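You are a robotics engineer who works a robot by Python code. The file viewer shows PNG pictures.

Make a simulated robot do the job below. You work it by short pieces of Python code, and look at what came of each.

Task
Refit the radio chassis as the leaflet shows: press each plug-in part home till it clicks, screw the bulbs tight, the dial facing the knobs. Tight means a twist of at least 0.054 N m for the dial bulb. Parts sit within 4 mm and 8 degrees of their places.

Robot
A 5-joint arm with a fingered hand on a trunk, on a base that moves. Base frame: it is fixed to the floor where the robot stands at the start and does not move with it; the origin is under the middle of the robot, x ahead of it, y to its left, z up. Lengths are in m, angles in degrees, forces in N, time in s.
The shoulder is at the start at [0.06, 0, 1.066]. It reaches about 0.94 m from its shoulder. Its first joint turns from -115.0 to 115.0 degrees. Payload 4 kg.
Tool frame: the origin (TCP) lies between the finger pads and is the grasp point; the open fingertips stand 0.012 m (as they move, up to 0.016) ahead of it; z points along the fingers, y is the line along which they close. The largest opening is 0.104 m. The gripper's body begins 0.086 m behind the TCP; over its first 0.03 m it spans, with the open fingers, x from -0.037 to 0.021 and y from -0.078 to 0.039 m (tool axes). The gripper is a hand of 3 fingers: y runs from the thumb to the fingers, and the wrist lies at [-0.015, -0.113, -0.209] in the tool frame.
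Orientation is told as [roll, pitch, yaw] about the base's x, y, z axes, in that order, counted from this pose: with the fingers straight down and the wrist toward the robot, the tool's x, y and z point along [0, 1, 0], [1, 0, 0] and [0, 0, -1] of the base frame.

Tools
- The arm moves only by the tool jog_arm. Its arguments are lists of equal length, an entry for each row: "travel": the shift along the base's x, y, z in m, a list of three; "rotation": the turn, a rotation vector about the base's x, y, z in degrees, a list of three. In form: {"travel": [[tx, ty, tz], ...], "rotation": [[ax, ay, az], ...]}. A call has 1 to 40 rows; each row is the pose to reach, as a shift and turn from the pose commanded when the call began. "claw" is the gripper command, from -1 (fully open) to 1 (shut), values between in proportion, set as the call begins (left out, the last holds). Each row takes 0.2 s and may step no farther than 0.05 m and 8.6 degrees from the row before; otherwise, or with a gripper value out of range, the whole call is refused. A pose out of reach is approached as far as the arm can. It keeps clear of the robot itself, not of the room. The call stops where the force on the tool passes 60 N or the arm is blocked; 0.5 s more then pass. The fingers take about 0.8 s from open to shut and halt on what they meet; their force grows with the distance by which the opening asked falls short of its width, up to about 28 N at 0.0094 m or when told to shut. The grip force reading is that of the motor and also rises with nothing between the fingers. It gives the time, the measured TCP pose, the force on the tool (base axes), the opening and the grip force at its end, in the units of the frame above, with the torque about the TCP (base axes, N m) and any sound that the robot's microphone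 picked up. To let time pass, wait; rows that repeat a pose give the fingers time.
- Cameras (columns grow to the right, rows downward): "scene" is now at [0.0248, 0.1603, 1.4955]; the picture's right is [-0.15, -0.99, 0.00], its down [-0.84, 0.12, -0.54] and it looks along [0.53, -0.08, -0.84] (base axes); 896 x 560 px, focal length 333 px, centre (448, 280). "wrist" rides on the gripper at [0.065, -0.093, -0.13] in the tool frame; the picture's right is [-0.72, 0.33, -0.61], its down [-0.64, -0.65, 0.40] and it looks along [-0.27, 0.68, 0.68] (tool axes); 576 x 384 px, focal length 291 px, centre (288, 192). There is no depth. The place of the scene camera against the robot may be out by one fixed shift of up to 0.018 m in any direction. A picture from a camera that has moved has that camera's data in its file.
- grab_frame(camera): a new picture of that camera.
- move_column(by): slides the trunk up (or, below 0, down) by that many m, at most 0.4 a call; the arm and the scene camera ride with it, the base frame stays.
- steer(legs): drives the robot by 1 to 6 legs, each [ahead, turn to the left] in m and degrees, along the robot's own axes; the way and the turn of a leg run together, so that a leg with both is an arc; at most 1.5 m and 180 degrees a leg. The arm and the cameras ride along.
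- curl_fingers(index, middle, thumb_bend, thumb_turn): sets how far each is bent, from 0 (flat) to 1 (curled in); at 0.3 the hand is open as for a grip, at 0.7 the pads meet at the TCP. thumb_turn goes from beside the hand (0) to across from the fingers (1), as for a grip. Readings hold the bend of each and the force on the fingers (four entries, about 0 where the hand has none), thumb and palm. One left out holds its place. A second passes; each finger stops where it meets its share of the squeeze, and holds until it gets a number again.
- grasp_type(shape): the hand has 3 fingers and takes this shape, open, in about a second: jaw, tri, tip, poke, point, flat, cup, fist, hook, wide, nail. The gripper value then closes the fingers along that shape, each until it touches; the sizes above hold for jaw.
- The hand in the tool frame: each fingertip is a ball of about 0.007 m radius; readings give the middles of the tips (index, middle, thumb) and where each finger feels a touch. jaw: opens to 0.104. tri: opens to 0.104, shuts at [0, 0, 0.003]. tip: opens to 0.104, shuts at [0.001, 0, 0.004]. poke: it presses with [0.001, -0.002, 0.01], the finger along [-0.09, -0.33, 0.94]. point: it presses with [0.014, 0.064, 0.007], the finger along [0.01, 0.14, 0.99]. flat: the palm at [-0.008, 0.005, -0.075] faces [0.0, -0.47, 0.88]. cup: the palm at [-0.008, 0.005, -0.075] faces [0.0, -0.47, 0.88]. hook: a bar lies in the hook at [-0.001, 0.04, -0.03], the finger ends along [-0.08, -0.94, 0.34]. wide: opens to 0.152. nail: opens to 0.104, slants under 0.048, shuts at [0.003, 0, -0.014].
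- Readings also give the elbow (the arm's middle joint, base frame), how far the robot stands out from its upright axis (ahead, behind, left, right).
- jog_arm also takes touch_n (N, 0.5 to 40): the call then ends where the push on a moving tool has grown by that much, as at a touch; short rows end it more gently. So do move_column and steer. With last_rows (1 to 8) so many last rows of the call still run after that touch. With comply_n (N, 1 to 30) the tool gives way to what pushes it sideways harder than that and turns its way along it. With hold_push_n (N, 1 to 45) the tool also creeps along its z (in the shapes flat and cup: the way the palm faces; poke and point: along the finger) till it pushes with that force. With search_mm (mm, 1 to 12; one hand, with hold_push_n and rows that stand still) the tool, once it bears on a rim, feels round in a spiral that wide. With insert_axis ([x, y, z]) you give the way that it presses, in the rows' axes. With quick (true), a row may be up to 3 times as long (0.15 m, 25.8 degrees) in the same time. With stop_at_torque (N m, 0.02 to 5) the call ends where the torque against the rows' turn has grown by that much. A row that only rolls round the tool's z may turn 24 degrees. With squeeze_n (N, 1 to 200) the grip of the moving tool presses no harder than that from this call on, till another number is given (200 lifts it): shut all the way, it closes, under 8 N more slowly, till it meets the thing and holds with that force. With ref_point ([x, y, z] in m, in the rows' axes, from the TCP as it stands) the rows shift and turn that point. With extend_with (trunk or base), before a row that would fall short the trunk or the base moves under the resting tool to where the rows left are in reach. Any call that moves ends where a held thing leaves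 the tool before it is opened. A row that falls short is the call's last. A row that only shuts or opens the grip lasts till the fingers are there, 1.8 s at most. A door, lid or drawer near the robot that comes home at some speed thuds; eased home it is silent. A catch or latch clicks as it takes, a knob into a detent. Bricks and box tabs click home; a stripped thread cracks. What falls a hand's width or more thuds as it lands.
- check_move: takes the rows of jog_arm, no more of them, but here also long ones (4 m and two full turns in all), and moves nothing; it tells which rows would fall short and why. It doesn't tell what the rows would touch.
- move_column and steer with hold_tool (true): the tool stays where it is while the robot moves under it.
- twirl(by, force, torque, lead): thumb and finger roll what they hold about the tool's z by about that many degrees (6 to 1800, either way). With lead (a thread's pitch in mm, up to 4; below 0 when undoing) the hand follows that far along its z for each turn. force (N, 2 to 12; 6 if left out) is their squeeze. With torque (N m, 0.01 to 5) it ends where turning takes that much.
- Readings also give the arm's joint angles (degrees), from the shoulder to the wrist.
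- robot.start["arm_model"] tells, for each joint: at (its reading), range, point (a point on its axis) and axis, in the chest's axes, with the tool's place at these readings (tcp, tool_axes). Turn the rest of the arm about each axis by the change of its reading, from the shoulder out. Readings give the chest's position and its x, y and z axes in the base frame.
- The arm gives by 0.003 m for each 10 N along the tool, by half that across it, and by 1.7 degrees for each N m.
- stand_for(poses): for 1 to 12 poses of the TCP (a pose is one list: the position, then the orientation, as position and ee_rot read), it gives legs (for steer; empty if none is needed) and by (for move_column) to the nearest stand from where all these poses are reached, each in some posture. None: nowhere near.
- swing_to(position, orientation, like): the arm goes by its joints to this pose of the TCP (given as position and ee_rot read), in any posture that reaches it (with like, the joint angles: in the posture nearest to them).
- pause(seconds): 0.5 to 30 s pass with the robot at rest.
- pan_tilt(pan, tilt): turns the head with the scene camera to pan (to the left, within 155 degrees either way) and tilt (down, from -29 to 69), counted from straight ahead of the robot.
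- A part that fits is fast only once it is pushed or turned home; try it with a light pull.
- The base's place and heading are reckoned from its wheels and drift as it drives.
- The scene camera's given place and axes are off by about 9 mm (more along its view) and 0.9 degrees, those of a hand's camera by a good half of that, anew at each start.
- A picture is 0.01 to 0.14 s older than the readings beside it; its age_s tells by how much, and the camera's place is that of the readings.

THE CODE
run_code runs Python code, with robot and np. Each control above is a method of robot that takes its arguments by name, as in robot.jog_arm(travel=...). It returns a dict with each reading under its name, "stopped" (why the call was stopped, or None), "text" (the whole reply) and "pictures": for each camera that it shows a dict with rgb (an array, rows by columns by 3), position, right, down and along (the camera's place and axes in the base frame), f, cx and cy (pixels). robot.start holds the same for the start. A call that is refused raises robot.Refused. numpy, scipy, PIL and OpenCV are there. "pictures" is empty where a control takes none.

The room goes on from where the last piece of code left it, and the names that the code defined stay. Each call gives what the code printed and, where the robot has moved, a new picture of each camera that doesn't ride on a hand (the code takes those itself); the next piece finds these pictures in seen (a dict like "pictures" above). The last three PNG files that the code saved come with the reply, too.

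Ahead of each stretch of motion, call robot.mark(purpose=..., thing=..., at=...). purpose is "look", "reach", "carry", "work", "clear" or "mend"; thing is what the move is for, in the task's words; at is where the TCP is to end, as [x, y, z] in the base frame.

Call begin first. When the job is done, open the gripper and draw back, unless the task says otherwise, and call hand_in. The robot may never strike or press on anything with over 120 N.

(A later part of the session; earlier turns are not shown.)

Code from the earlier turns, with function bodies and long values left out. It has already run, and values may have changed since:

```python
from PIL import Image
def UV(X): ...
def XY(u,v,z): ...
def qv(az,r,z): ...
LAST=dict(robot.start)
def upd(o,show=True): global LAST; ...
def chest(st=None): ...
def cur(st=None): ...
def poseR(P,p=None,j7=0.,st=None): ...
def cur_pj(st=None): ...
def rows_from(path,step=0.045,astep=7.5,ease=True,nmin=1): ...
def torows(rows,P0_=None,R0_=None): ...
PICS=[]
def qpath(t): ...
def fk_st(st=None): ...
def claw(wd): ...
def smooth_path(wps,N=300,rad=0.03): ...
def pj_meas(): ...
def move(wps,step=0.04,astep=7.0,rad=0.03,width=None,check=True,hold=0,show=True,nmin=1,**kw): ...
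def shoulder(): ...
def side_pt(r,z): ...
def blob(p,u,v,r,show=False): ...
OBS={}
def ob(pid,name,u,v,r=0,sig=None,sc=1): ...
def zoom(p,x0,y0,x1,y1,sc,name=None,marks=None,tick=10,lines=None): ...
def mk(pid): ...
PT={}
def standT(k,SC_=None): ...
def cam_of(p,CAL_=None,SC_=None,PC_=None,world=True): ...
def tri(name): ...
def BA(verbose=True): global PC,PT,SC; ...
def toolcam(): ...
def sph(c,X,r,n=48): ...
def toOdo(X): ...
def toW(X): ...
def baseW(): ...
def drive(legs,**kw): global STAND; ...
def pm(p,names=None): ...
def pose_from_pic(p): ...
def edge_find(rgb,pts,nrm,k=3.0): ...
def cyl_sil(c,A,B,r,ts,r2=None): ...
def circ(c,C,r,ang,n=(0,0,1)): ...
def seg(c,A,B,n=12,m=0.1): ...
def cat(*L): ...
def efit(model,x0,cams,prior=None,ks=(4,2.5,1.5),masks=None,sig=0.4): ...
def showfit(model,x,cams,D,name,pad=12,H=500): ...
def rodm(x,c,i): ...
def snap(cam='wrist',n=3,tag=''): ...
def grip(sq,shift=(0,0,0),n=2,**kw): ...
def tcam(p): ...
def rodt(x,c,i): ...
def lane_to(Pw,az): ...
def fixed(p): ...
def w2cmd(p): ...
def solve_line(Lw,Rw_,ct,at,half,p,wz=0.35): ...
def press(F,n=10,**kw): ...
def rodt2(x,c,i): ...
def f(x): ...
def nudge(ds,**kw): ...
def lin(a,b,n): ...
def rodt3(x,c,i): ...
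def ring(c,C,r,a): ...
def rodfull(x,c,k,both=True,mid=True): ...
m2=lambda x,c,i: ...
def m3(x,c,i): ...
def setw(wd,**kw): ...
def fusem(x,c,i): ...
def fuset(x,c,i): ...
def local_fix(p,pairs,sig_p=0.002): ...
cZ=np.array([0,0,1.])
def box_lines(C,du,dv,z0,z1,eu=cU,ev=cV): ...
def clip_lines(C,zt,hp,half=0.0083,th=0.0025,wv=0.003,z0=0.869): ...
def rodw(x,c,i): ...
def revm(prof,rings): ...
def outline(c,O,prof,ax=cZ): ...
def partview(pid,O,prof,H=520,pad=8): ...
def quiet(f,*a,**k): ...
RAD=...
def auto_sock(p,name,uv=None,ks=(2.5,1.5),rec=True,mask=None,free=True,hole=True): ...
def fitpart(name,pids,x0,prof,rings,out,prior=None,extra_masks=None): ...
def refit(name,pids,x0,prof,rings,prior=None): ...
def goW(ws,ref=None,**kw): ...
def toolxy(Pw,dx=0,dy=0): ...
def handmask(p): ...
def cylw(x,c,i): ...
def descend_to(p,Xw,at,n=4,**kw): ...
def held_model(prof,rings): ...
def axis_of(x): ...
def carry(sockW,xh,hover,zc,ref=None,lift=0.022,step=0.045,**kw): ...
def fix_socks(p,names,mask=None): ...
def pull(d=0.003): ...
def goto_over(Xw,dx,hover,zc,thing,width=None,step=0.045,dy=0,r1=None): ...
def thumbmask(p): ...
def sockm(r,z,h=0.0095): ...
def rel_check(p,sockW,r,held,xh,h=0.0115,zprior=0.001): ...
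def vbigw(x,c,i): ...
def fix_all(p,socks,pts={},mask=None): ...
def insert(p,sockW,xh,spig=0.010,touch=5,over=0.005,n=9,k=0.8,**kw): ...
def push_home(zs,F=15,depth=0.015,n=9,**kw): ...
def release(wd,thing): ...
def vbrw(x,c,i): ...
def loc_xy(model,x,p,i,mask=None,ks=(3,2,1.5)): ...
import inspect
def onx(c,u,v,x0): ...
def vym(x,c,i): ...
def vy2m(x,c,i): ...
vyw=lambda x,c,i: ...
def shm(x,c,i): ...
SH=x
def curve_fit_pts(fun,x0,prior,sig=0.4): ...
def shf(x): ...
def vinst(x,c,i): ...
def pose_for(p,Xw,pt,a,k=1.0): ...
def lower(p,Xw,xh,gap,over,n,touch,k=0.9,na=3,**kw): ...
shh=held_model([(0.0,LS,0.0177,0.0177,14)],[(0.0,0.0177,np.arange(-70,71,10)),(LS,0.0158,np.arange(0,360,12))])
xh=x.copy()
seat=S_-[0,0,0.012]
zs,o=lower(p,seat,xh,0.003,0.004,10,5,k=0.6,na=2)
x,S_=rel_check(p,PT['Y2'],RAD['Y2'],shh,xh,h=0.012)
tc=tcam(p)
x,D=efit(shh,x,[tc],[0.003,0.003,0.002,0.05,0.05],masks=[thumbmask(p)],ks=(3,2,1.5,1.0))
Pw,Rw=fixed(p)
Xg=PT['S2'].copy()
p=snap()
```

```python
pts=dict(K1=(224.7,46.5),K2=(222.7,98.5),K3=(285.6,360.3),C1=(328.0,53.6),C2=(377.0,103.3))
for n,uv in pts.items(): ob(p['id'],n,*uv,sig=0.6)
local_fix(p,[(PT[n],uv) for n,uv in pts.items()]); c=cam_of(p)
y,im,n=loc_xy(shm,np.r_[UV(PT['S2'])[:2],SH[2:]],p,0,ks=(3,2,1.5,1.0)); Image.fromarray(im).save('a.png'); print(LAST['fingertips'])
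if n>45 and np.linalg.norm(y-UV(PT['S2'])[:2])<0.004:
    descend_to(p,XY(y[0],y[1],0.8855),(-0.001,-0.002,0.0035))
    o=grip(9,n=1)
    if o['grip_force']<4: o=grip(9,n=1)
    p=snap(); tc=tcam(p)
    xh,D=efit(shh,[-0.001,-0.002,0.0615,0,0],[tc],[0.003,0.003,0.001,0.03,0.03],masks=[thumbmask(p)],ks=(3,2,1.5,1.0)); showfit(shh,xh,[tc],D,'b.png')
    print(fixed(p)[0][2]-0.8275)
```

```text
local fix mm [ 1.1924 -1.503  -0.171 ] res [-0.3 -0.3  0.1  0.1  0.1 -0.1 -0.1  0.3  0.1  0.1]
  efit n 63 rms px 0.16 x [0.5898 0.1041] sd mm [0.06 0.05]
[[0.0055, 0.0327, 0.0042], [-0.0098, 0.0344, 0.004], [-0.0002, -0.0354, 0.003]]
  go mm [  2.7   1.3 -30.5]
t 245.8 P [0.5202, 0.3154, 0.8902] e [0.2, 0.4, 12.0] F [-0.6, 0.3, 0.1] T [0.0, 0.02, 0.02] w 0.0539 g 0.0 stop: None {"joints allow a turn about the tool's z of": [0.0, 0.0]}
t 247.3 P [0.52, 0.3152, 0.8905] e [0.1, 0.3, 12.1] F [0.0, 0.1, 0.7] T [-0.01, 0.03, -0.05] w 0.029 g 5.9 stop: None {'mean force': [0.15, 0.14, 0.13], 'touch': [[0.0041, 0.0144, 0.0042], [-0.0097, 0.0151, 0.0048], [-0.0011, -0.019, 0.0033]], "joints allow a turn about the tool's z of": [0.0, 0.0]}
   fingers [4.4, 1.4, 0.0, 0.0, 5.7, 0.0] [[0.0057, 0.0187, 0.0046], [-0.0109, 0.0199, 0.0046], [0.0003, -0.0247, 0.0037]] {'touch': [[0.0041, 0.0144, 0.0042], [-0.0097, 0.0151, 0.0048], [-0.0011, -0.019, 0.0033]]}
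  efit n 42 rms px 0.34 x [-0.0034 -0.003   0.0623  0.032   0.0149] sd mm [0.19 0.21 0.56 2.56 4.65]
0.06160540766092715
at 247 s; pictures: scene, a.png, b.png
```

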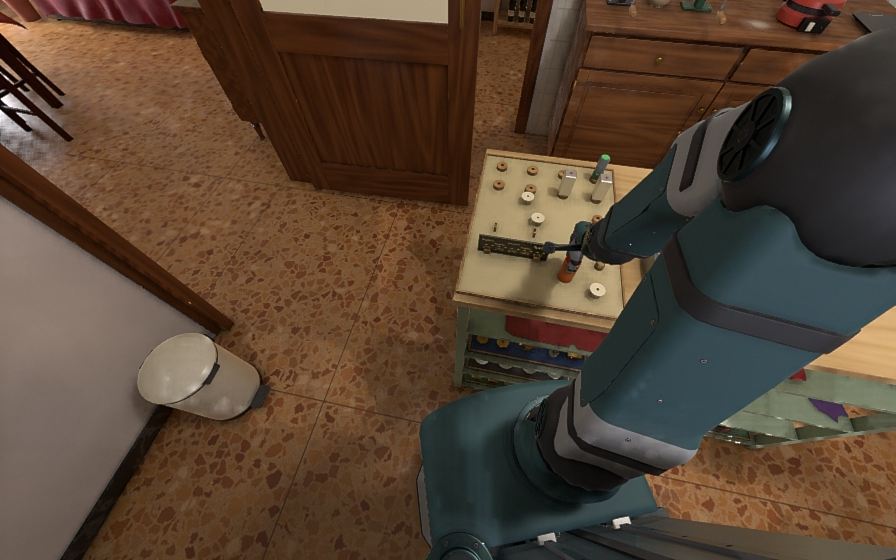

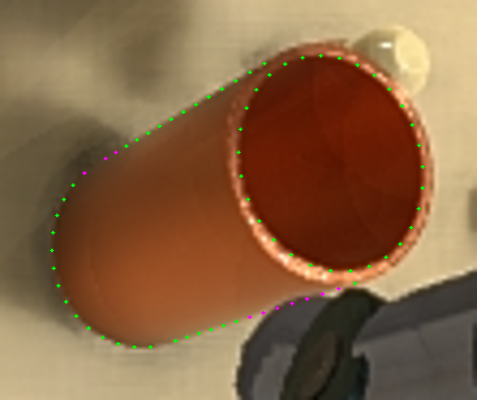

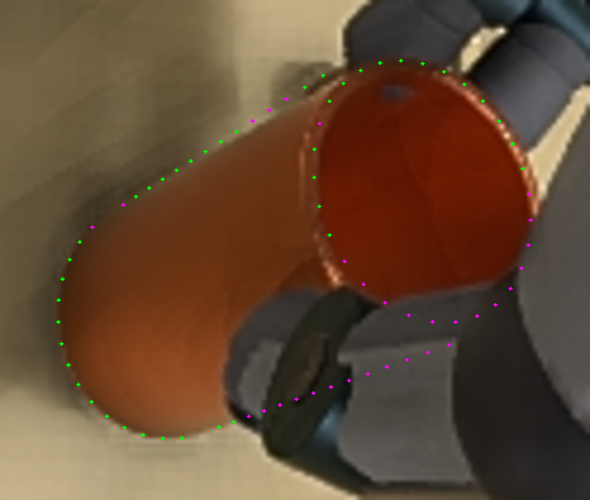

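```python
xh=np.array([-0.003,-0.003,0.0618,0.0,0.0])
top=PT['Y1']+cZ*0.061
T=toOdo(toolxy(PT['Y1'],xh[0],xh[1])+[0,0,xh[2]-0.012])
robot.mark(purpose='carry',thing='orange shield',at=T.tolist())
P_,R_=cur(); Tw=toolxy(top,xh[0],xh[1])+[0,0,xh[2]+0.010]; To=toOdo(Tw); zc=1.03
move([[P_[0],P_[1],zc],[To[0],To[1],zc],To],rad=[0.07,0.012],step=0.04)
p=snap(); tc=tcam(p)
ims=[]
for x0 in ([-0.003,-0.003,0.0618,0,0],[-0.005,-0.003,0.0618,-0.01,0]):
    x,D=efit(shh,x0,[tc],[0.003,0.003,0.0007,0.05,0.05],masks=[thumbmask(p)],ks=(2.5,2,1.5,1.0)); ims.append(showfit(shh,x,[tc],D,None))
Image.fromarray(np.hstack(ims)).save('b.png')
zoom(p,0,0,576,384,2,'a.png',marks=pm(p),tick=50)
```

```text
t 250.0 P [0.6285, 0.1088, 1.0171] e [-0.2, 0.0, -14.2] F [0.6, 0.7, 0.4] T [-0.01, -0.03, 0.01] w 0.0281 g 9.3 stop: None {'touch': [[0.0052, 0.014, 0.0042], [-0.0102, 0.0155, 0.0045], [-0.0005, -0.0187, 0.0035]], "joints allow a turn about the tool's z of": [0.0, 0.0]}
   err mm [0.3 0.1 1.4] rot [-0.2   0.06  0.16]
  efit n 47 rms px 0.28 x [-0.0027 -0.0033  0.0623  0.005  -0.0036] sd mm [0.16 0.19 0.47 2.16 4.15]
  efit n 47 rms px 0.29 x [-0.0028 -0.0033  0.0623  0.0047 -0.004 ] sd mm [0.16 0.19 0.47 2.18 4.25]
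at 250 s; pictures: scene, b.png, a.png
```

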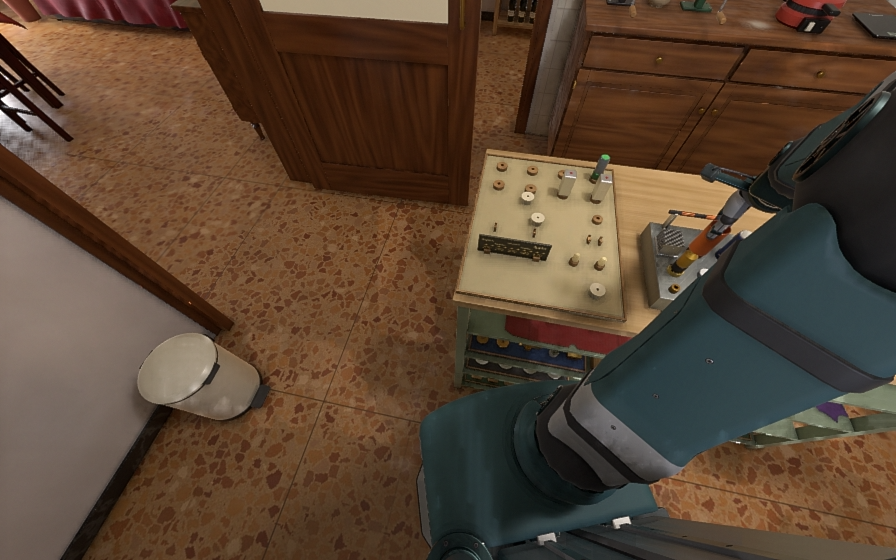

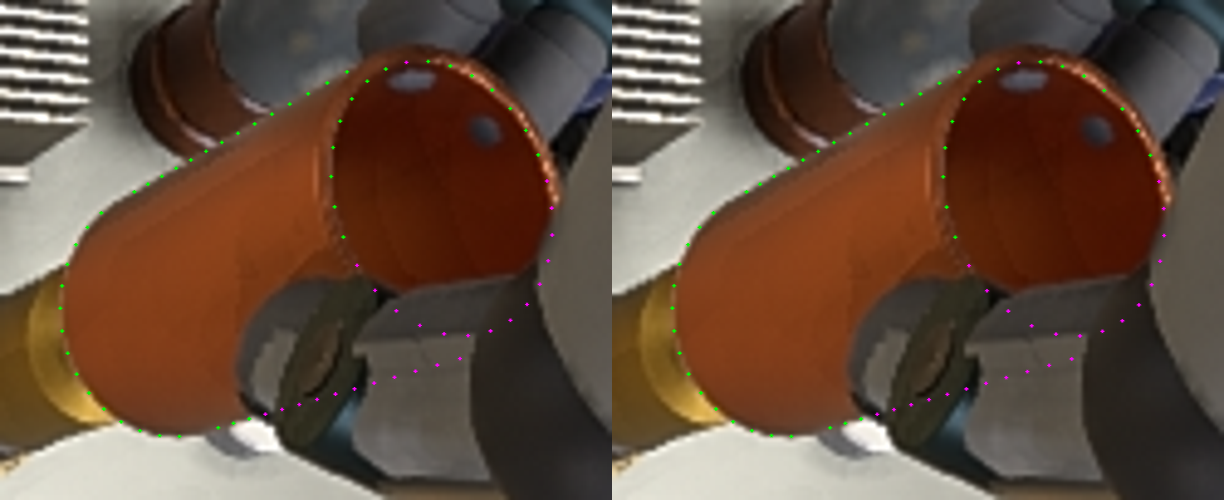

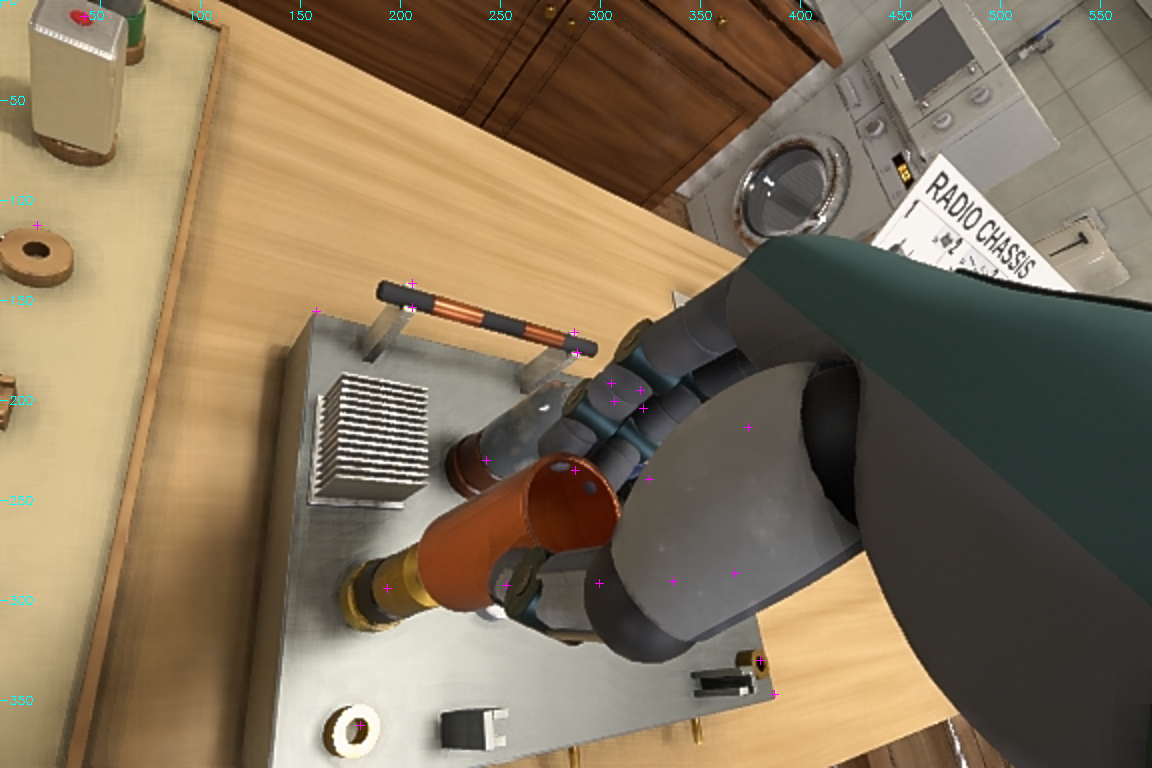

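```python
xh=x.copy()
q,x_=auto_sock(p,'L1',uv=(178,365),ks=(3,2,1.5),free=False)
pts=dict(cBL=(157.3,157.3),C2=(41.2,8.2))
for n,uv in pts.items(): ob(p['id'],n,*uv,sig=0.7)
local_fix(p,[(PT['L1'],q)]+[(PT[n],uv) for n,uv in pts.items()],0.0015); c=cam_of(p)
y,D=efit(vinst,UV(PT['Y1'])[:2],[c],[0.003,0.003],ks=(3,2,1.2)); showfit(vinst,y,[c],D,'b.png'); print(UV(PT['Y1']))
if np.linalg.norm(y-UV(PT['Y1'])[:2])<0.002:
    robot.mark(purpose='work',thing='orange shield',at=(cur()[0]-[0,0,0.083]).tolist())
    zs,o=lower(p,XY(y[0],y[1],PT['Y1'][2]+0.013),xh,0.009,0.0,12,4)
    p=snap()
    q,x_=auto_sock(p,'L1',ks=(4,2,1.5),free=False); local_fix(p,[(PT['L1'],q)],0.0015)
    x,S_=rel_check(p,PT['Y1'],RAD['Y1'],shh,xh,h=0.012); print(UV(S_-PT['Y1'])*1000)
```

```text
92 L1 n 45 uv [178.6 365.6] d mm [-1.6  1.3] r [4.49 9.02]
  local fix mm [ 1.6442 -0.8702 -0.1983] res [ 0.6 -0.1 -0.  -0.7 -0.6  0.6]
  efit n 59 rms px 0.28 x [ 0.6171 -0.1248] sd mm [0.07 0.07]
[ 0.6171 -0.1254  0.8829]
  lateral mm [ -0.6   1.4 -57.9] lean [0.1 0.4] p,j7 [53.1 -0.2] -> [53.2  0.3] TCP shift [ -0.7   1.  -57.8]
t 253.5 P [0.6265, 0.1089, 0.9609] e [0.2, 0.3, -14.6] F [0.8, 0.4, -0.9] T [0.05, 0.0, 0.02] w 0.0281 g 9.5 stop: None {'touch': [[0.005, 0.0147, 0.0045], [-0.0102, 0.0151, 0.004], [-0.0008, -0.0191, 0.0031]], "joints allow a turn about the tool's z of": [0.0, 0.0]}
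  left to seat mm 2.5 [5.5, 2.9, 0.1, 0.1, 7.8, 0.0] [[0.0061, 0.0173, 0.0034], [-0.0109, 0.0199, 0.0046], [-0.0006, -0.0243, 0.0025]] HEARD None
   93 L1 n 45 uv [211.5 363.1] d mm [1.5 0.4] r [4.56 9.02]
  local fix mm [-1.4602 -0.2801  0.2371] res [0.  0.1]
  efit n 46 rms px 0.28 x [-0.0027 -0.0036  0.0625  0.003   0.0033] sd mm [0.15 0.17 0.39 2.18 3.72]
  efit n 32 rms px 0.39 x [0.6211 0.1001] sd mm [0.09 0.1 ]
  socket-bottom mm [  0.6   0.5 -14. ] socket-tip [ 0.6  0.5 -4. ] lean [ 0.2 -0.2]
[-0.5032  0.6107  0.    ]
at 253 s; pictures: scene, b.png, a.png
```

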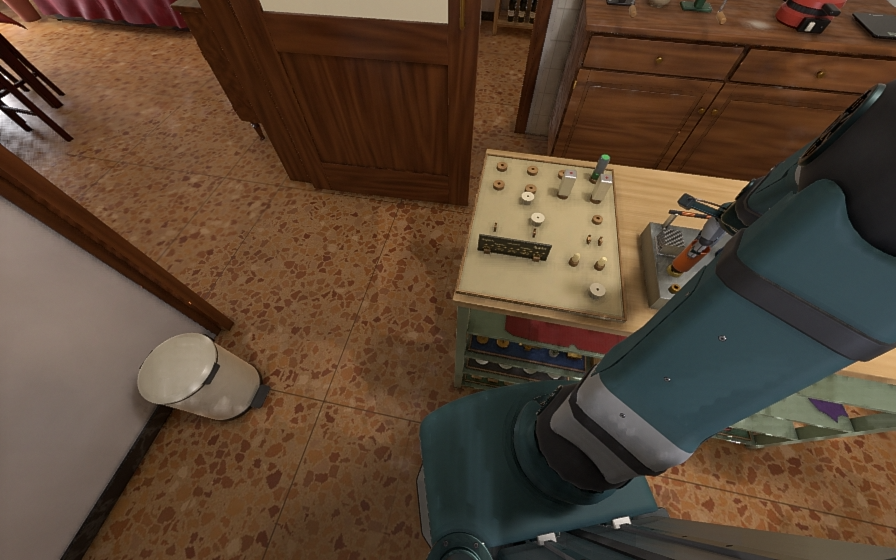

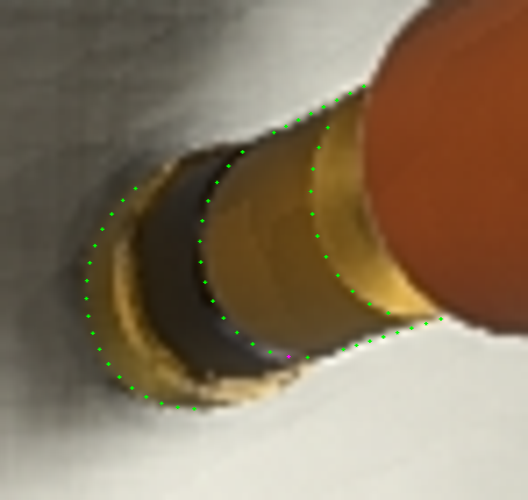

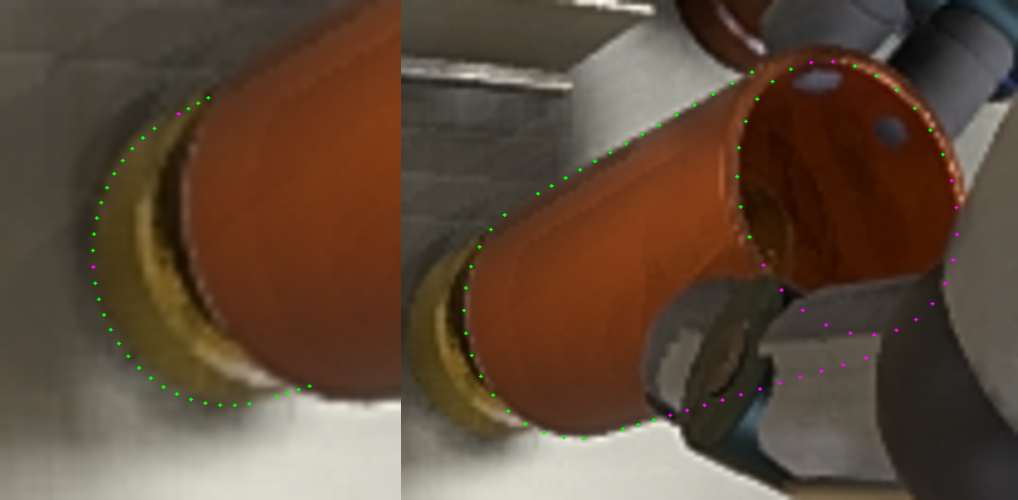

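```python
xh=x.copy()
zs,o=lower(p,S_-[0,0,0.012],xh,0.004,0.007,10,5,k=0.5,na=1)
p=snap(); tc=tcam(p)
x,D=efit(shh,xh,[tc],[0.003,0.003,0.002,0.05,0.05],masks=[thumbmask(p)],ks=(3,2,1.5,1.0)); showfit(shh,x,[tc],D,'b.png')
q,x_=auto_sock(p,'L1',ks=(4,2,1.5),free=False); local_fix(p,[(PT['L1'],q)],0.0015)
Pw,Rw=fixed(p); print(UV(Pw+Rw@x[:3]))
zoom(p,0,0,576,384,2,'a.png',marks=pm(p),tick=50)
```

```text
lateral mm [  0.6   0.5 -26. ] lean [ 0.2 -0.2] p,j7 [53.1  0.3] -> [52.9  0.2] TCP shift [  0.5   0.6 -26. ]
t 256.3 P [0.6289, 0.1095, 0.932] e [0.2, 0.2, -14.6] F [0.0, 0.0, 0.3] T [-0.01, -0.01, 0.01] w 0.0269 g 8.8 stop: stopped in row 11: the force on the tool changed by as much as was asked; the commanded pose now lies on the row's line, as far along as the tool got {'touch': [[0.004, 0.0124, 0.0041], [-0.0086, 0.0131, 0.004], [-0.0011, -0.0185, 0.0028]], "joints allow a turn about the tool's z of": [0.0, 0.0], 'stopped in row 11': "the force on the tool changed by as much as was asked; the commanded pose now lies on the row's line, as far along as the tool got"}
  left to seat mm -1.2 [5.2, 2.8, 0.1, 0.0, 7.8, 0.1] [[0.0061, 0.0173, 0.0034], [-0.0109, 0.0199, 0.0046], [0.0023, -0.0256, 0.0035]] HEARD None
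  efit n 40 rms px 0.20 x [-0.0038 -0.0029  0.0624  0.0128 -0.0039] sd mm [0.22 0.24 0.63 2.33 4.75]
   94 L1 n 44 uv [232.7 364.4] d mm [0.9 1.8] r [4.62 9.05]
  local fix mm [-0.7873 -1.3585  0.7787] res [0.1 0. ]
[ 0.6168 -0.1252  0.8704]
at 256 s; pictures: scene, b.png, a.png
```

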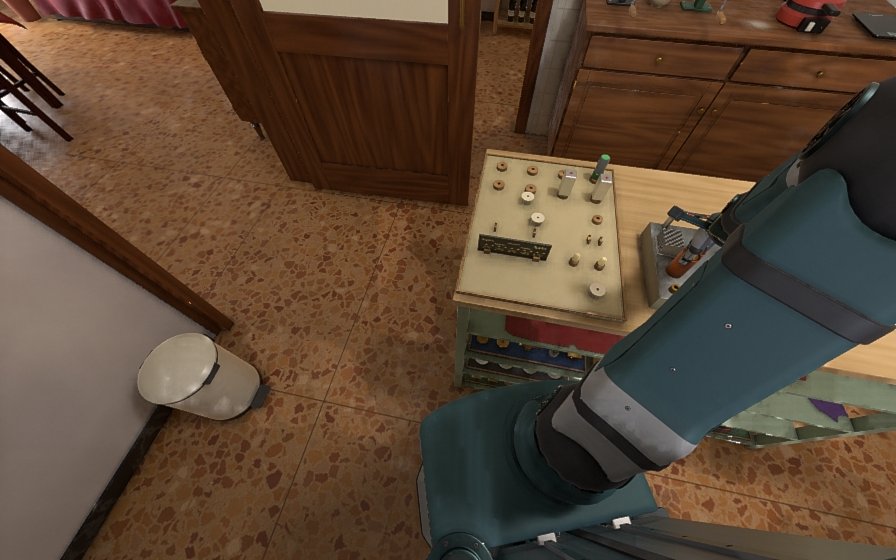

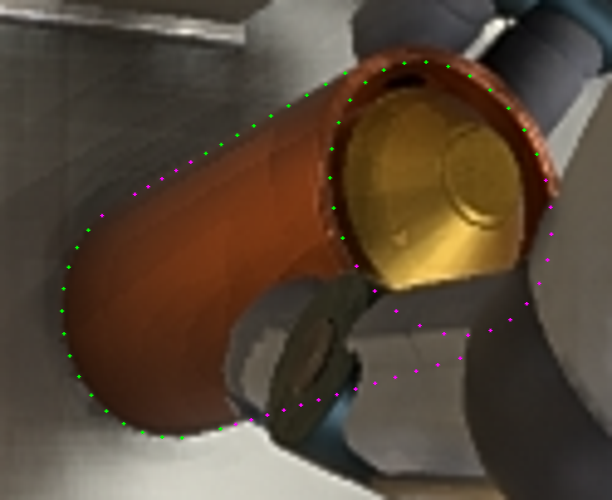

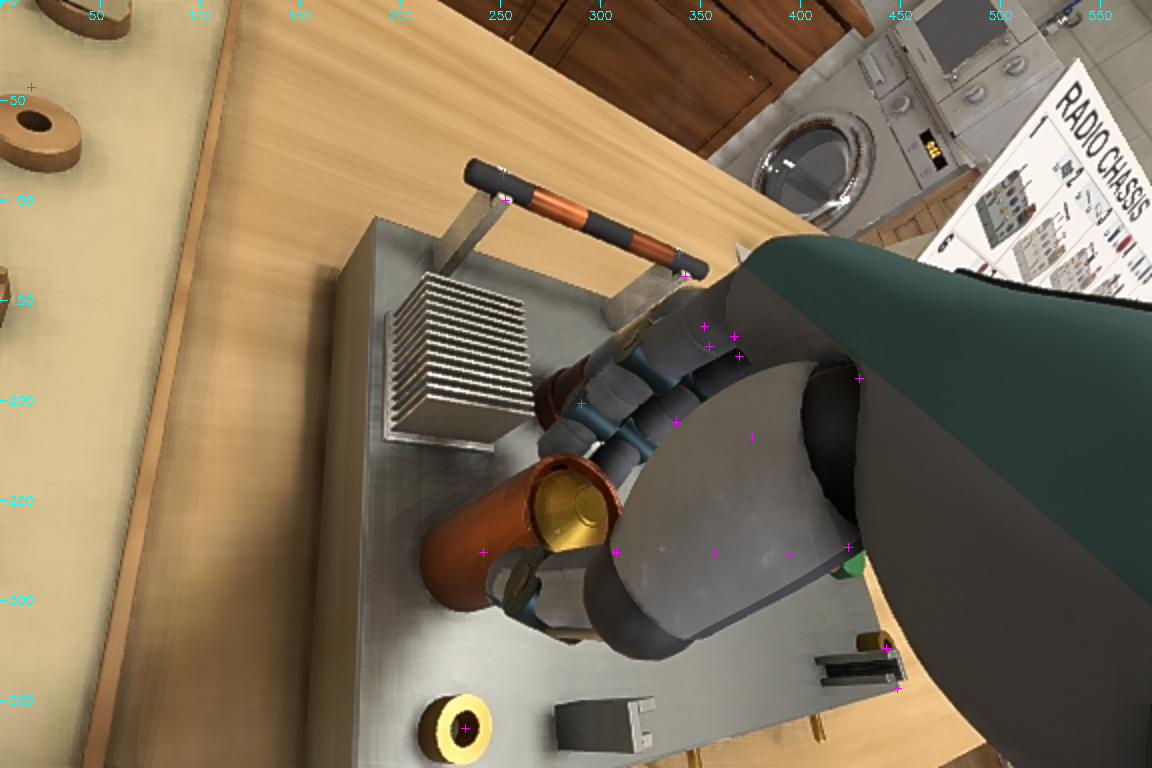

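```python
release(0.05,'orange shield')
P_,R_=cur(); S0=side_pt(0.50,0.995)
b,h=baseW(); print(b,h,UV(toW(S0)))
Cg=PT['C1'].copy(); Cg[2]=0.904
robot.mark(purpose='reach',thing='square can',at=toOdo(Cg).tolist())
o=move([[P_[0],P_[1],0.995],S0],rad=[0.035],step=0.045,width=0.05)
def lane_d(b,h,Pw,az):
    h=np.radians(h); a=np.radians(az); T=UV(Pw)[:2]; hd=np.array([np.cos(h),np.sin(h)]); x=np.array([-np.sin(a),np.cos(a)])
    return float((x@(T-b[:2]-0.06*hd)-0.015)/(x@hd))
if o is not None:
    turn=88.8-h; mh=np.radians((h+88.8)/2); ch=(0.125-b[0])/np.cos(mh); arc=ch*np.radians(turn/2)/np.sin(np.radians(turn/2))
    b1=b[:2]+ch*np.array([np.cos(mh),np.sin(mh)]); d=lane_d(b1,88.8,PT['C1'],-0.6); print(arc,turn,b1,d)
    drive([[float(arc),float(turn)],[d,0]])
    p=snap(); zoom(p,0,0,576,384,2,'a.png',marks=pm(p),tick=50)
```

```text
t 257.4 P [0.6289, 0.1095, 0.9321] e [0.2, 0.2, -14.6] F [-0.3, -0.1, 0.8] T [0.01, 0.01, -0.01] w 0.048 g 0.0 stop: None {'mean force': [-0.05, -0.04, 0.45], "joints allow a turn about the tool's z of": [0.0, 0.0]}
[0.1493 0.1249 1.0642] 20.063988436407577 [ 0.3913 -0.3191  0.995 ]
t 260.0 P [0.4804, -0.1531, 0.9969] e [-0.1, -0.4, -49.4] F [-0.3, 0.0, 0.1] T [0.01, 0.0, -0.01] w 0.048 g 0.1 stop: None {"joints allow a turn about the tool's z of": [0.0, 0.0]}
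   err mm [-0.1  0.5  1.9] rot [-0.37 -0.18  0.15]
-0.04443200943535212 68.73601156359243 [0.125  0.0908] -0.0494043274156814
t 264.1 P [0.5502, 0.3272, 0.9968] e [-0.1, -0.5, 19.5] F [0.3, 0.4, 0.3] T [0.0, -0.03, 0.01] w 0.048 g 0.1 stop: None 
   base [0.1226 0.043  1.0639] 88.88470215011469
at 264 s; pictures: scene, a.png
```

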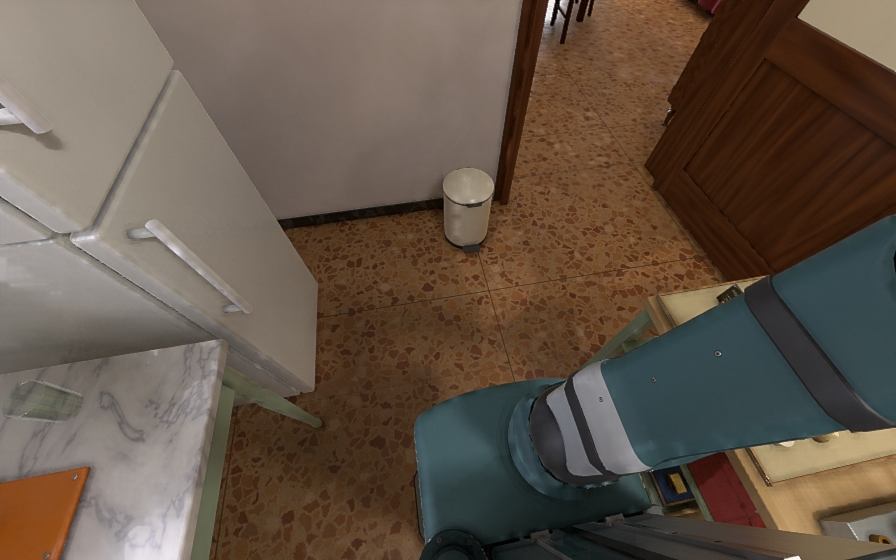

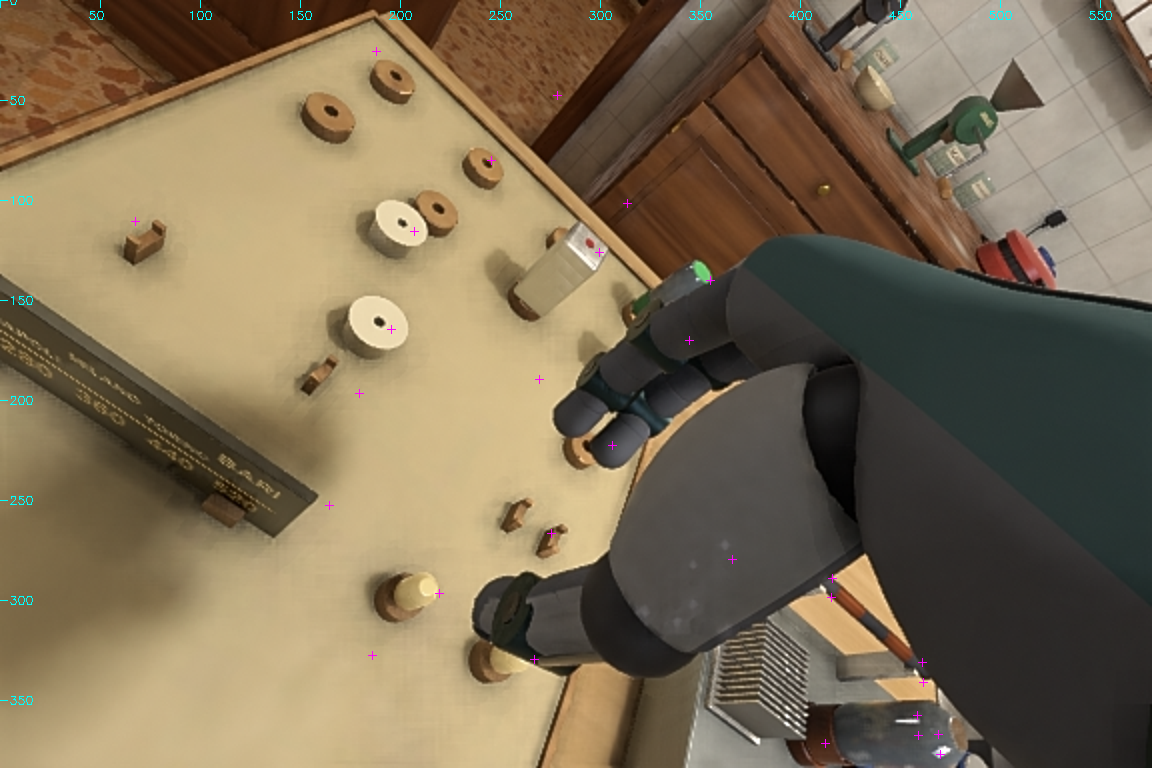

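```python
a=zoom(p,160,90,370,190,5,tick=10); b=zoom(p,130,230,340,330,5,tick=10)
Image.fromarray(np.vstack([a,b])).save('a.png')
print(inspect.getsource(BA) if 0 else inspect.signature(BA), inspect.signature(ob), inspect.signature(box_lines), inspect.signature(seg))
print([k for k in OBS if k[1] in('C1','C2')])
```

```text
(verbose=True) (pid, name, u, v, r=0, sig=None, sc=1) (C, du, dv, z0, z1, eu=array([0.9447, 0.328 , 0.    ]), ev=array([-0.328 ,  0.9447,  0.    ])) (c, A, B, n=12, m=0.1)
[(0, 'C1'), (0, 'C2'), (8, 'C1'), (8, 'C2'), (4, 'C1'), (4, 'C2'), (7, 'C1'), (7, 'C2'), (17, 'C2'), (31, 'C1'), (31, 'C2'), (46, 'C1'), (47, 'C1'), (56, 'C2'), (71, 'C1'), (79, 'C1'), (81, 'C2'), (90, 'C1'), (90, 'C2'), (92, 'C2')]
at 264 s; pictures: a.png
```

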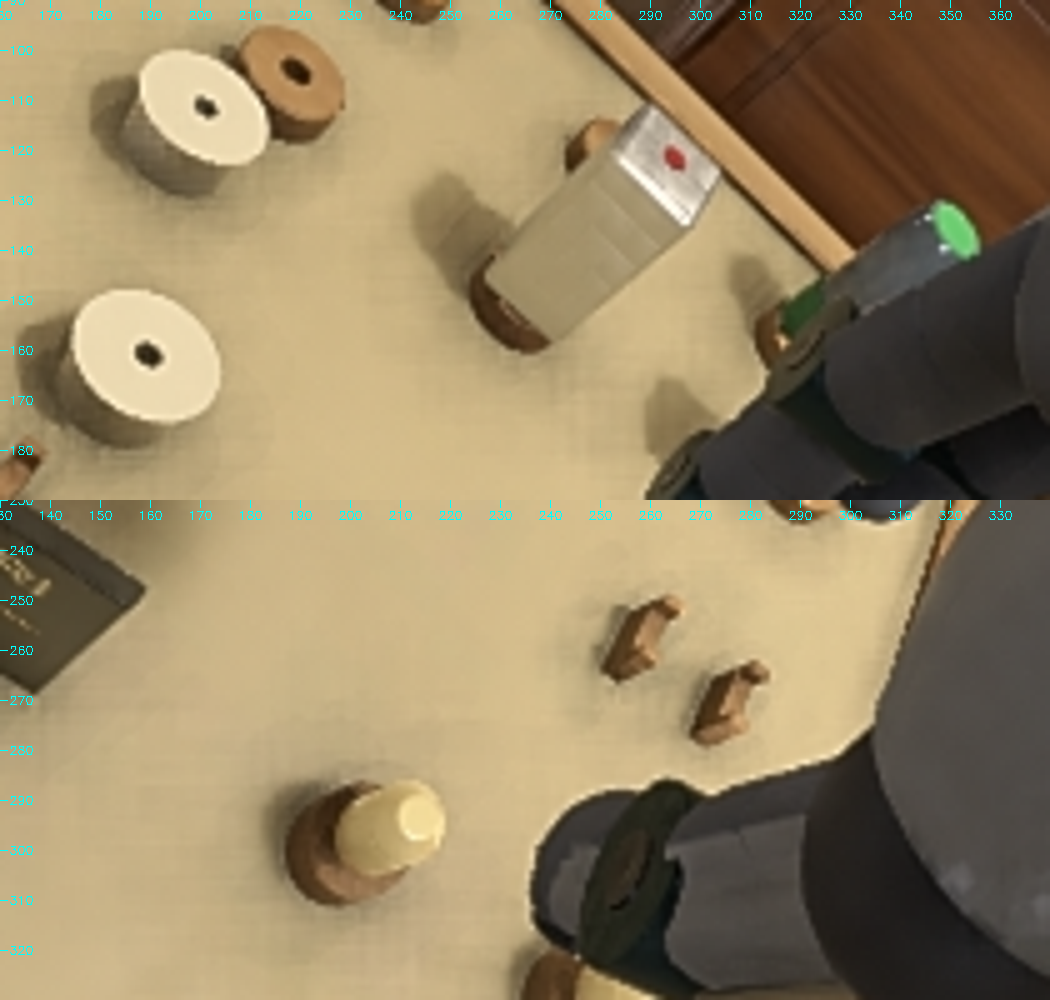

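```python
for n,uv in dict(K1=(201.4,111.3),K2=(189.8,160.9),C1=(295.0,121.6),eye=(351.4,136.0),B1=(213.7,293.7),dialR=(158.4,248.9)).items(): ob(p['id'],n,*uv,sig=0.5 if n!='dialR' else 1.0)
BA(False); print(baseW()); 
for k in ['C1','C2','W1','W2','BLK','G','eye','K1','K2','K3','B1','B2','L1','L2']: print(k,UV(PT[k]).round(4))
def prism(c,O,ax,e1,a,h0,h1,n=8,top=True,bottom=True):
    e1=e1-ax*(e1@ax); e1/=np.linalg.norm(e1); e2=np.cross(ax,e1); d=c['position']-O
    N=[e1,e2,-e1,-e2]; vis=[d@n_>a for n_ in N]; L=[]
    for i in range(4):
        j=(i+1)%4; C=O+a*(N[i]+N[j])
        if vis[i]!=vis[j]: L.append(seg(c,C+ax*h0,C+ax*h1,n))
        A=O+a*(N[i]+N[i-1]); 
        if top: L.append(seg(c,A+ax*h1,C+ax*h1,5,0.2))
        if bottom and vis[i]: L.append(seg(c,A+ax*h0,C+ax*h0,5,0.2))
    return cat(*L)
def canw(x,c,i):
    return prism(c,XY(x[0],x[1],0),cZ,XY(np.cos(x[2]),np.sin(x[2]),0),x[3],x[4],x[5])
def drawfit(m,x,c): return m(x,c,0)[0]
ims=[];CAN={}
for n,ids in (('C1',[79,90,p['id']]),('C2',[90,92])):
    pp=[PICS[i] for i in ids]; cs=[cam_of(q) for q in pp]
    try:
        x,D=efit(canw,np.r_[UV(PT[n])[:2],-0.01,0.014,0.8388,0.9074],cs,[0.002,0.002,0.1,0.001,0.001,0.001],masks=[handmask(q) for q in pp],ks=(2,1.5,1.2)); ims.append(showfit(canw,x,cs,D,None,H=330)); CAN[n]=x
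    except Exception as e: print(n,'fail',e)
w=max(i.shape[1] for i in ims); Image.fromarray(np.vstack([np.pad(i,((0,0),(0,w-i.shape[1]),(0,0))) for i in ims])).save('a.png')
```

```text
(array([0.1242, 0.0409, 1.0639]), np.float64(88.40927478438454))
C1 [0.8637 0.1084 0.9072]
C2 [0.8618 0.0186 0.9072]
W1 [ 0.6172 -0.1878  0.8822]
W2 [ 0.6136 -0.3114  0.8823]
BLK [ 0.6798 -0.3073  0.8822]
G [ 0.6157 -0.3754  0.8822]
eye [0.9412 0.0176 0.909 ]
K1 [0.8204 0.206  0.8503]
K2 [0.7476 0.1761 0.8503]
K3 [0.5548 0.0358 0.8503]
B1 [0.6346 0.0819 0.8633]
B2 [0.634  0.0225 0.8634]
L1 [ 0.5675 -0.1144  0.884 ]
L2 [ 0.5598 -0.3778  0.8839]
  efit n 132 rms px 0.37 x [0.8643 0.1083 0.0727 0.0137 0.8407 0.9056] sd mm [ 0.42  0.12 10.22  0.08  0.38  0.26]
  efit n 82 rms px 0.28 x [ 0.8627  0.0185 -0.0407  0.0143  0.8413  0.906 ] sd mm [0.2  0.06 7.   0.06 0.25 0.15]
at 264 s; pictures: a.png
```

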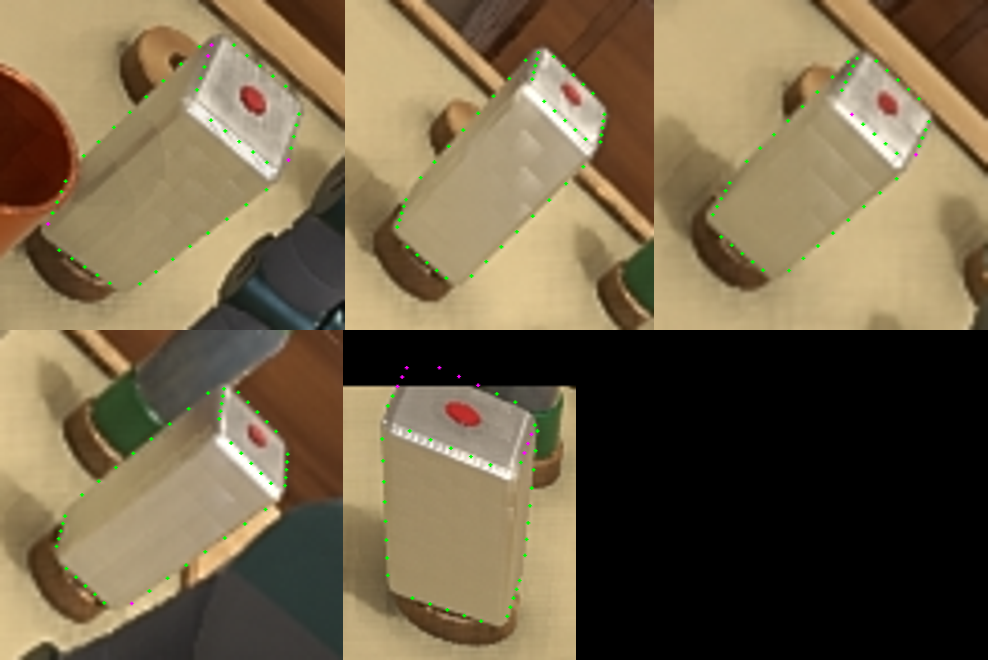

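```python
Xg=XY(CAN['C1'][0],CAN['C1'][1],0.9025); T=toOdo(toolxy(Xg,-0.0025,-0.0015)); P_,R_=cur()
robot.mark(purpose='reach',thing='square can',at=T.tolist())
H=T+[0,0,0.031]
move([[H[0],H[1],0.975],H],rad=[0.035],step=0.045)
p=snap(); c=cam_of(p)
zoom(p,0,0,576,384,2,'a.png',marks=pm(p),tick=50)
x,D=efit(canw,np.r_[CAN['C1'][:2],0.0,0.014,0.8395,0.9065],[c],[0.003,0.003,0.1,0.0003,0.001,0.001],masks=[handmask(p)],ks=(4,3,2,1.2)); showfit(canw,x,[c],D,'b.png',H=600)
print('tool azimuth',np.degrees(np.arctan2(*UV(fixed(p)[1][:,1])[[1,0]])))
```

```text
t 266.1 P [0.7715, 0.4237, 0.9325] e [0.0, 0.1, 20.6] F [0.4, 0.5, -0.7] T [0.01, 0.0, 0.0] w 0.048 g 0.0 stop: None {"joints allow a turn about the tool's z of": [0.0, 0.0]}
   err mm [ 1.1  2.  -1. ] rot [-0.07  0.08  0.13]
  efit n 36 rms px 0.29 x [ 0.8649  0.1094 -0.0226  0.0141  0.8411  0.9044] sd mm [0.33 0.25 9.83 0.08 0.81 0.6 ]
tool azimuth -0.2677633890246948
at 266 s; pictures: scene, a.png, b.png
```

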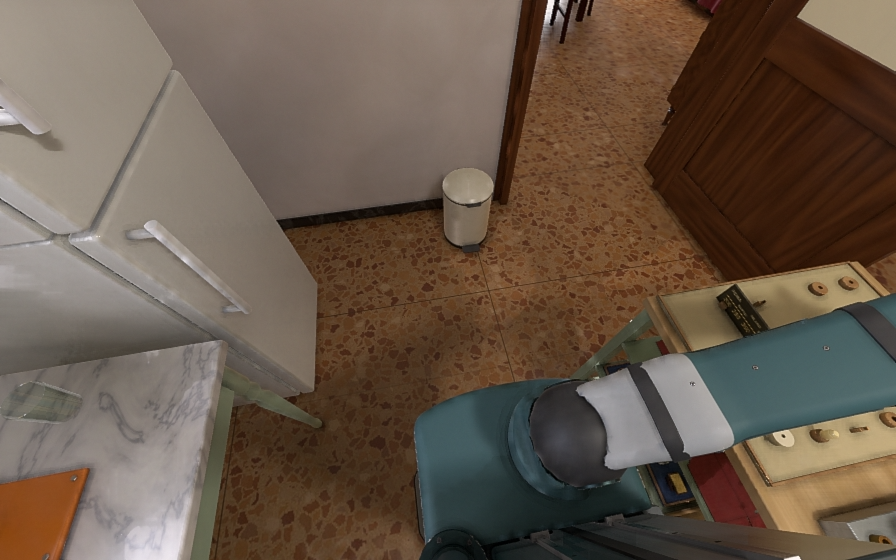

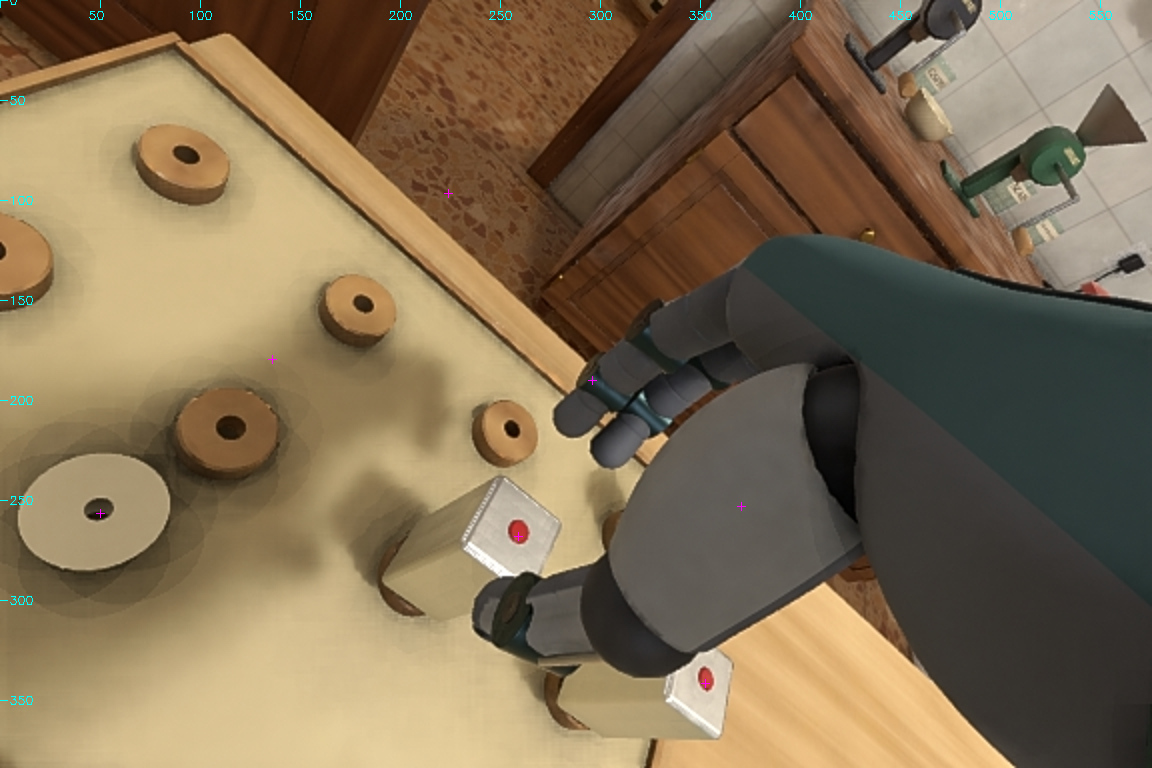

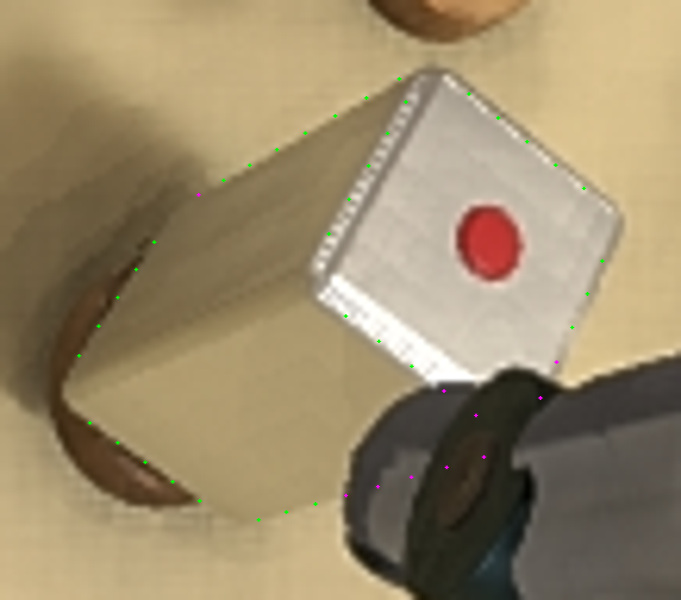

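```python
xc=x.copy()
descend_to(p,XY(xc[0],xc[1],0.8975),(-0.0025,-0.0015,0.0035))
o=grip(20,n=1)
if o['grip_force']<5: o=grip(20,n=1)
p=snap(); tc=tcam(p)
def canh(x,c,i):
    return prism(c,x[:3],axis_of(x),np.array([np.sin(x[5]),np.cos(x[5]),0]),0.0141,0.002,0.0655)
xh,D=efit(canh,[-0.0025,-0.0015,0.062,0,0,0],[tc],[0.003,0.003,0.001,0.03,0.03,0.05],masks=[thumbmask(p)],ks=(3,2,1.5,1.0)); showfit(canh,xh,[tc],D,'b.png')
print(fixed(p)[0][2]-0.839)
```

```text
go mm [ -0.1   0.5 -32.1]
t 267.3 P [0.7712, 0.4241, 0.9022] e [0.0, 0.1, 20.6] F [0.2, -0.2, -0.2] T [-0.01, 0.03, 0.01] w 0.048 g 0.2 stop: None {"joints allow a turn about the tool's z of": [0.0, 0.0]}
t 268.8 P [0.7713, 0.4242, 0.9021] e [0.0, 0.0, 20.6] F [0.2, 1.4, 0.3] T [-0.01, -0.05, -0.05] w 0.0254 g 19.8 stop: None {'mean force': [0.21, 0.09, -0.11], 'touch': [[0.0058, 0.0134, 0.0043], [-0.0112, 0.0137, 0.0027], [0.0004, -0.0155, 0.0029]], "joints allow a turn about the tool's z of": [0.0, 0.0]}
   fingers [12.6, 4.1, 0.0, 0.0, 16.9, 0.0] [[0.0063, 0.0177, 0.004], [-0.0107, 0.0184, 0.0027], [-0.0016, -0.0208, 0.0032]] {'touch': [[0.0058, 0.0134, 0.0043], [-0.0112, 0.0137, 0.0027], [0.0004, -0.0155, 0.0029]]}
  efit n 31 rms px 0.33 x [-0.0034 -0.0024  0.0626  0.0076  0.0204 -0.011 ] sd mm [ 0.22  0.26  0.65  2.9   6.51 10.53]
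0.0617105608248919
at 269 s; pictures: scene, b.png
```

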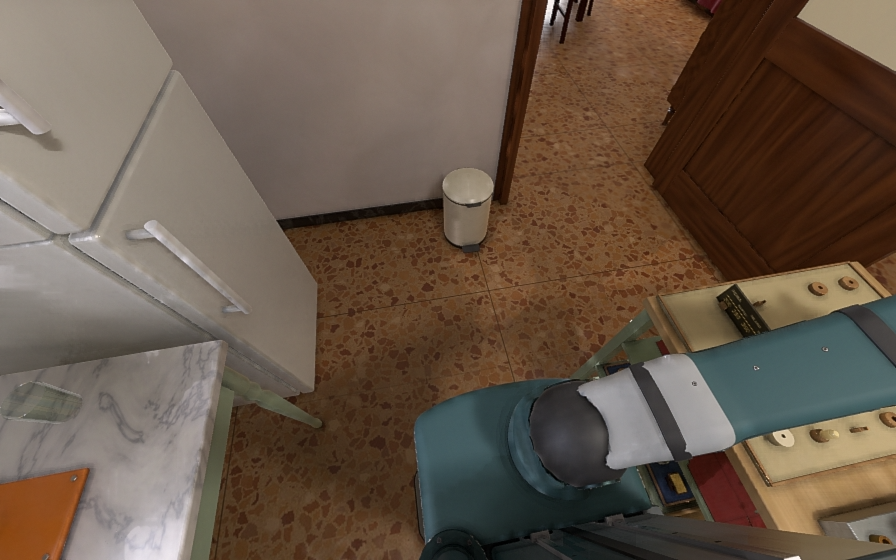

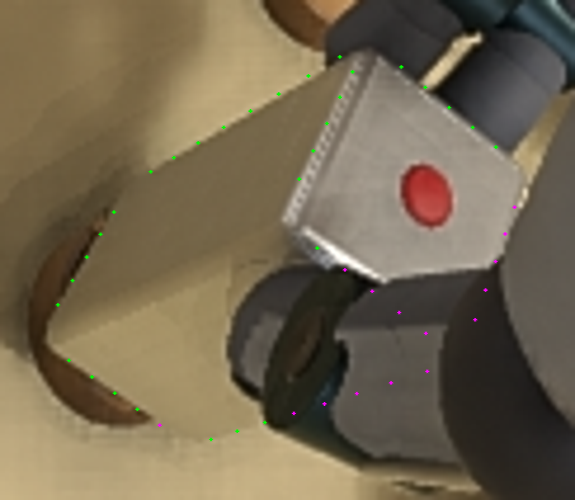

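```python
T=toOdo(PT['W2']+[0,0,xh[2]])
robot.mark(purpose='carry',thing='square can',at=T.tolist())
P_,R_=cur(); b,h=baseW()
d=lane_to(PT['W2']+XY(0,0.003,0),-0.9); print(d)
# hand place that the drive brings over the socket
hd=XY(np.cos(np.radians(h)),np.sin(np.radians(h)),0)
Sw=PT['W2']-hd*d+XY(0.002,0.003,0); Sw[2]=1.035; So=toOdo(Sw); print(UV(Sw))
o=move([[P_[0],P_[1],1.035],So],rad=[0.09],step=0.04)
if o is not None and o['stopped'] is None:
    drive([[d,0]])
    p=snap(); zoom(p,0,0,576,384,2,'a.png',marks=pm(p),tick=50)
```

```text
-0.4168169451433092
[0.6277 0.1082 1.035 ]
t 271.5 P [0.5485, 0.3351, 1.0371] e [0.0, -0.1, 20.2] F [0.2, 0.7, -0.7] T [0.03, -0.02, -0.03] w 0.0234 g 19.4 stop: None {'touch': [[0.0057, 0.0144, 0.0042], [-0.0106, 0.0153, 0.0028], [-0.0002, -0.0155, 0.0036]], "joints allow a turn about the tool's z of": [0.0, 0.0]}
   err mm [-0.3  0.7  2.1] rot [ 0.03 -0.1   0.23]
t 274.3 P [0.6878, -0.0629, 1.0374] e [0.0, 0.1, 20.3] F [-0.3, 0.3, -1.0] T [0.01, 0.01, -0.02] w 0.0226 g 19.9 stop: None {'touch': [[0.006, 0.0142, 0.0042], [-0.0113, 0.014, 0.0028], [-0.0003, -0.0163, 0.0028]]}
   base [ 0.1118 -0.38    1.0646] 88.4890421750267
at 274 s; pictures: scene, a.png
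```

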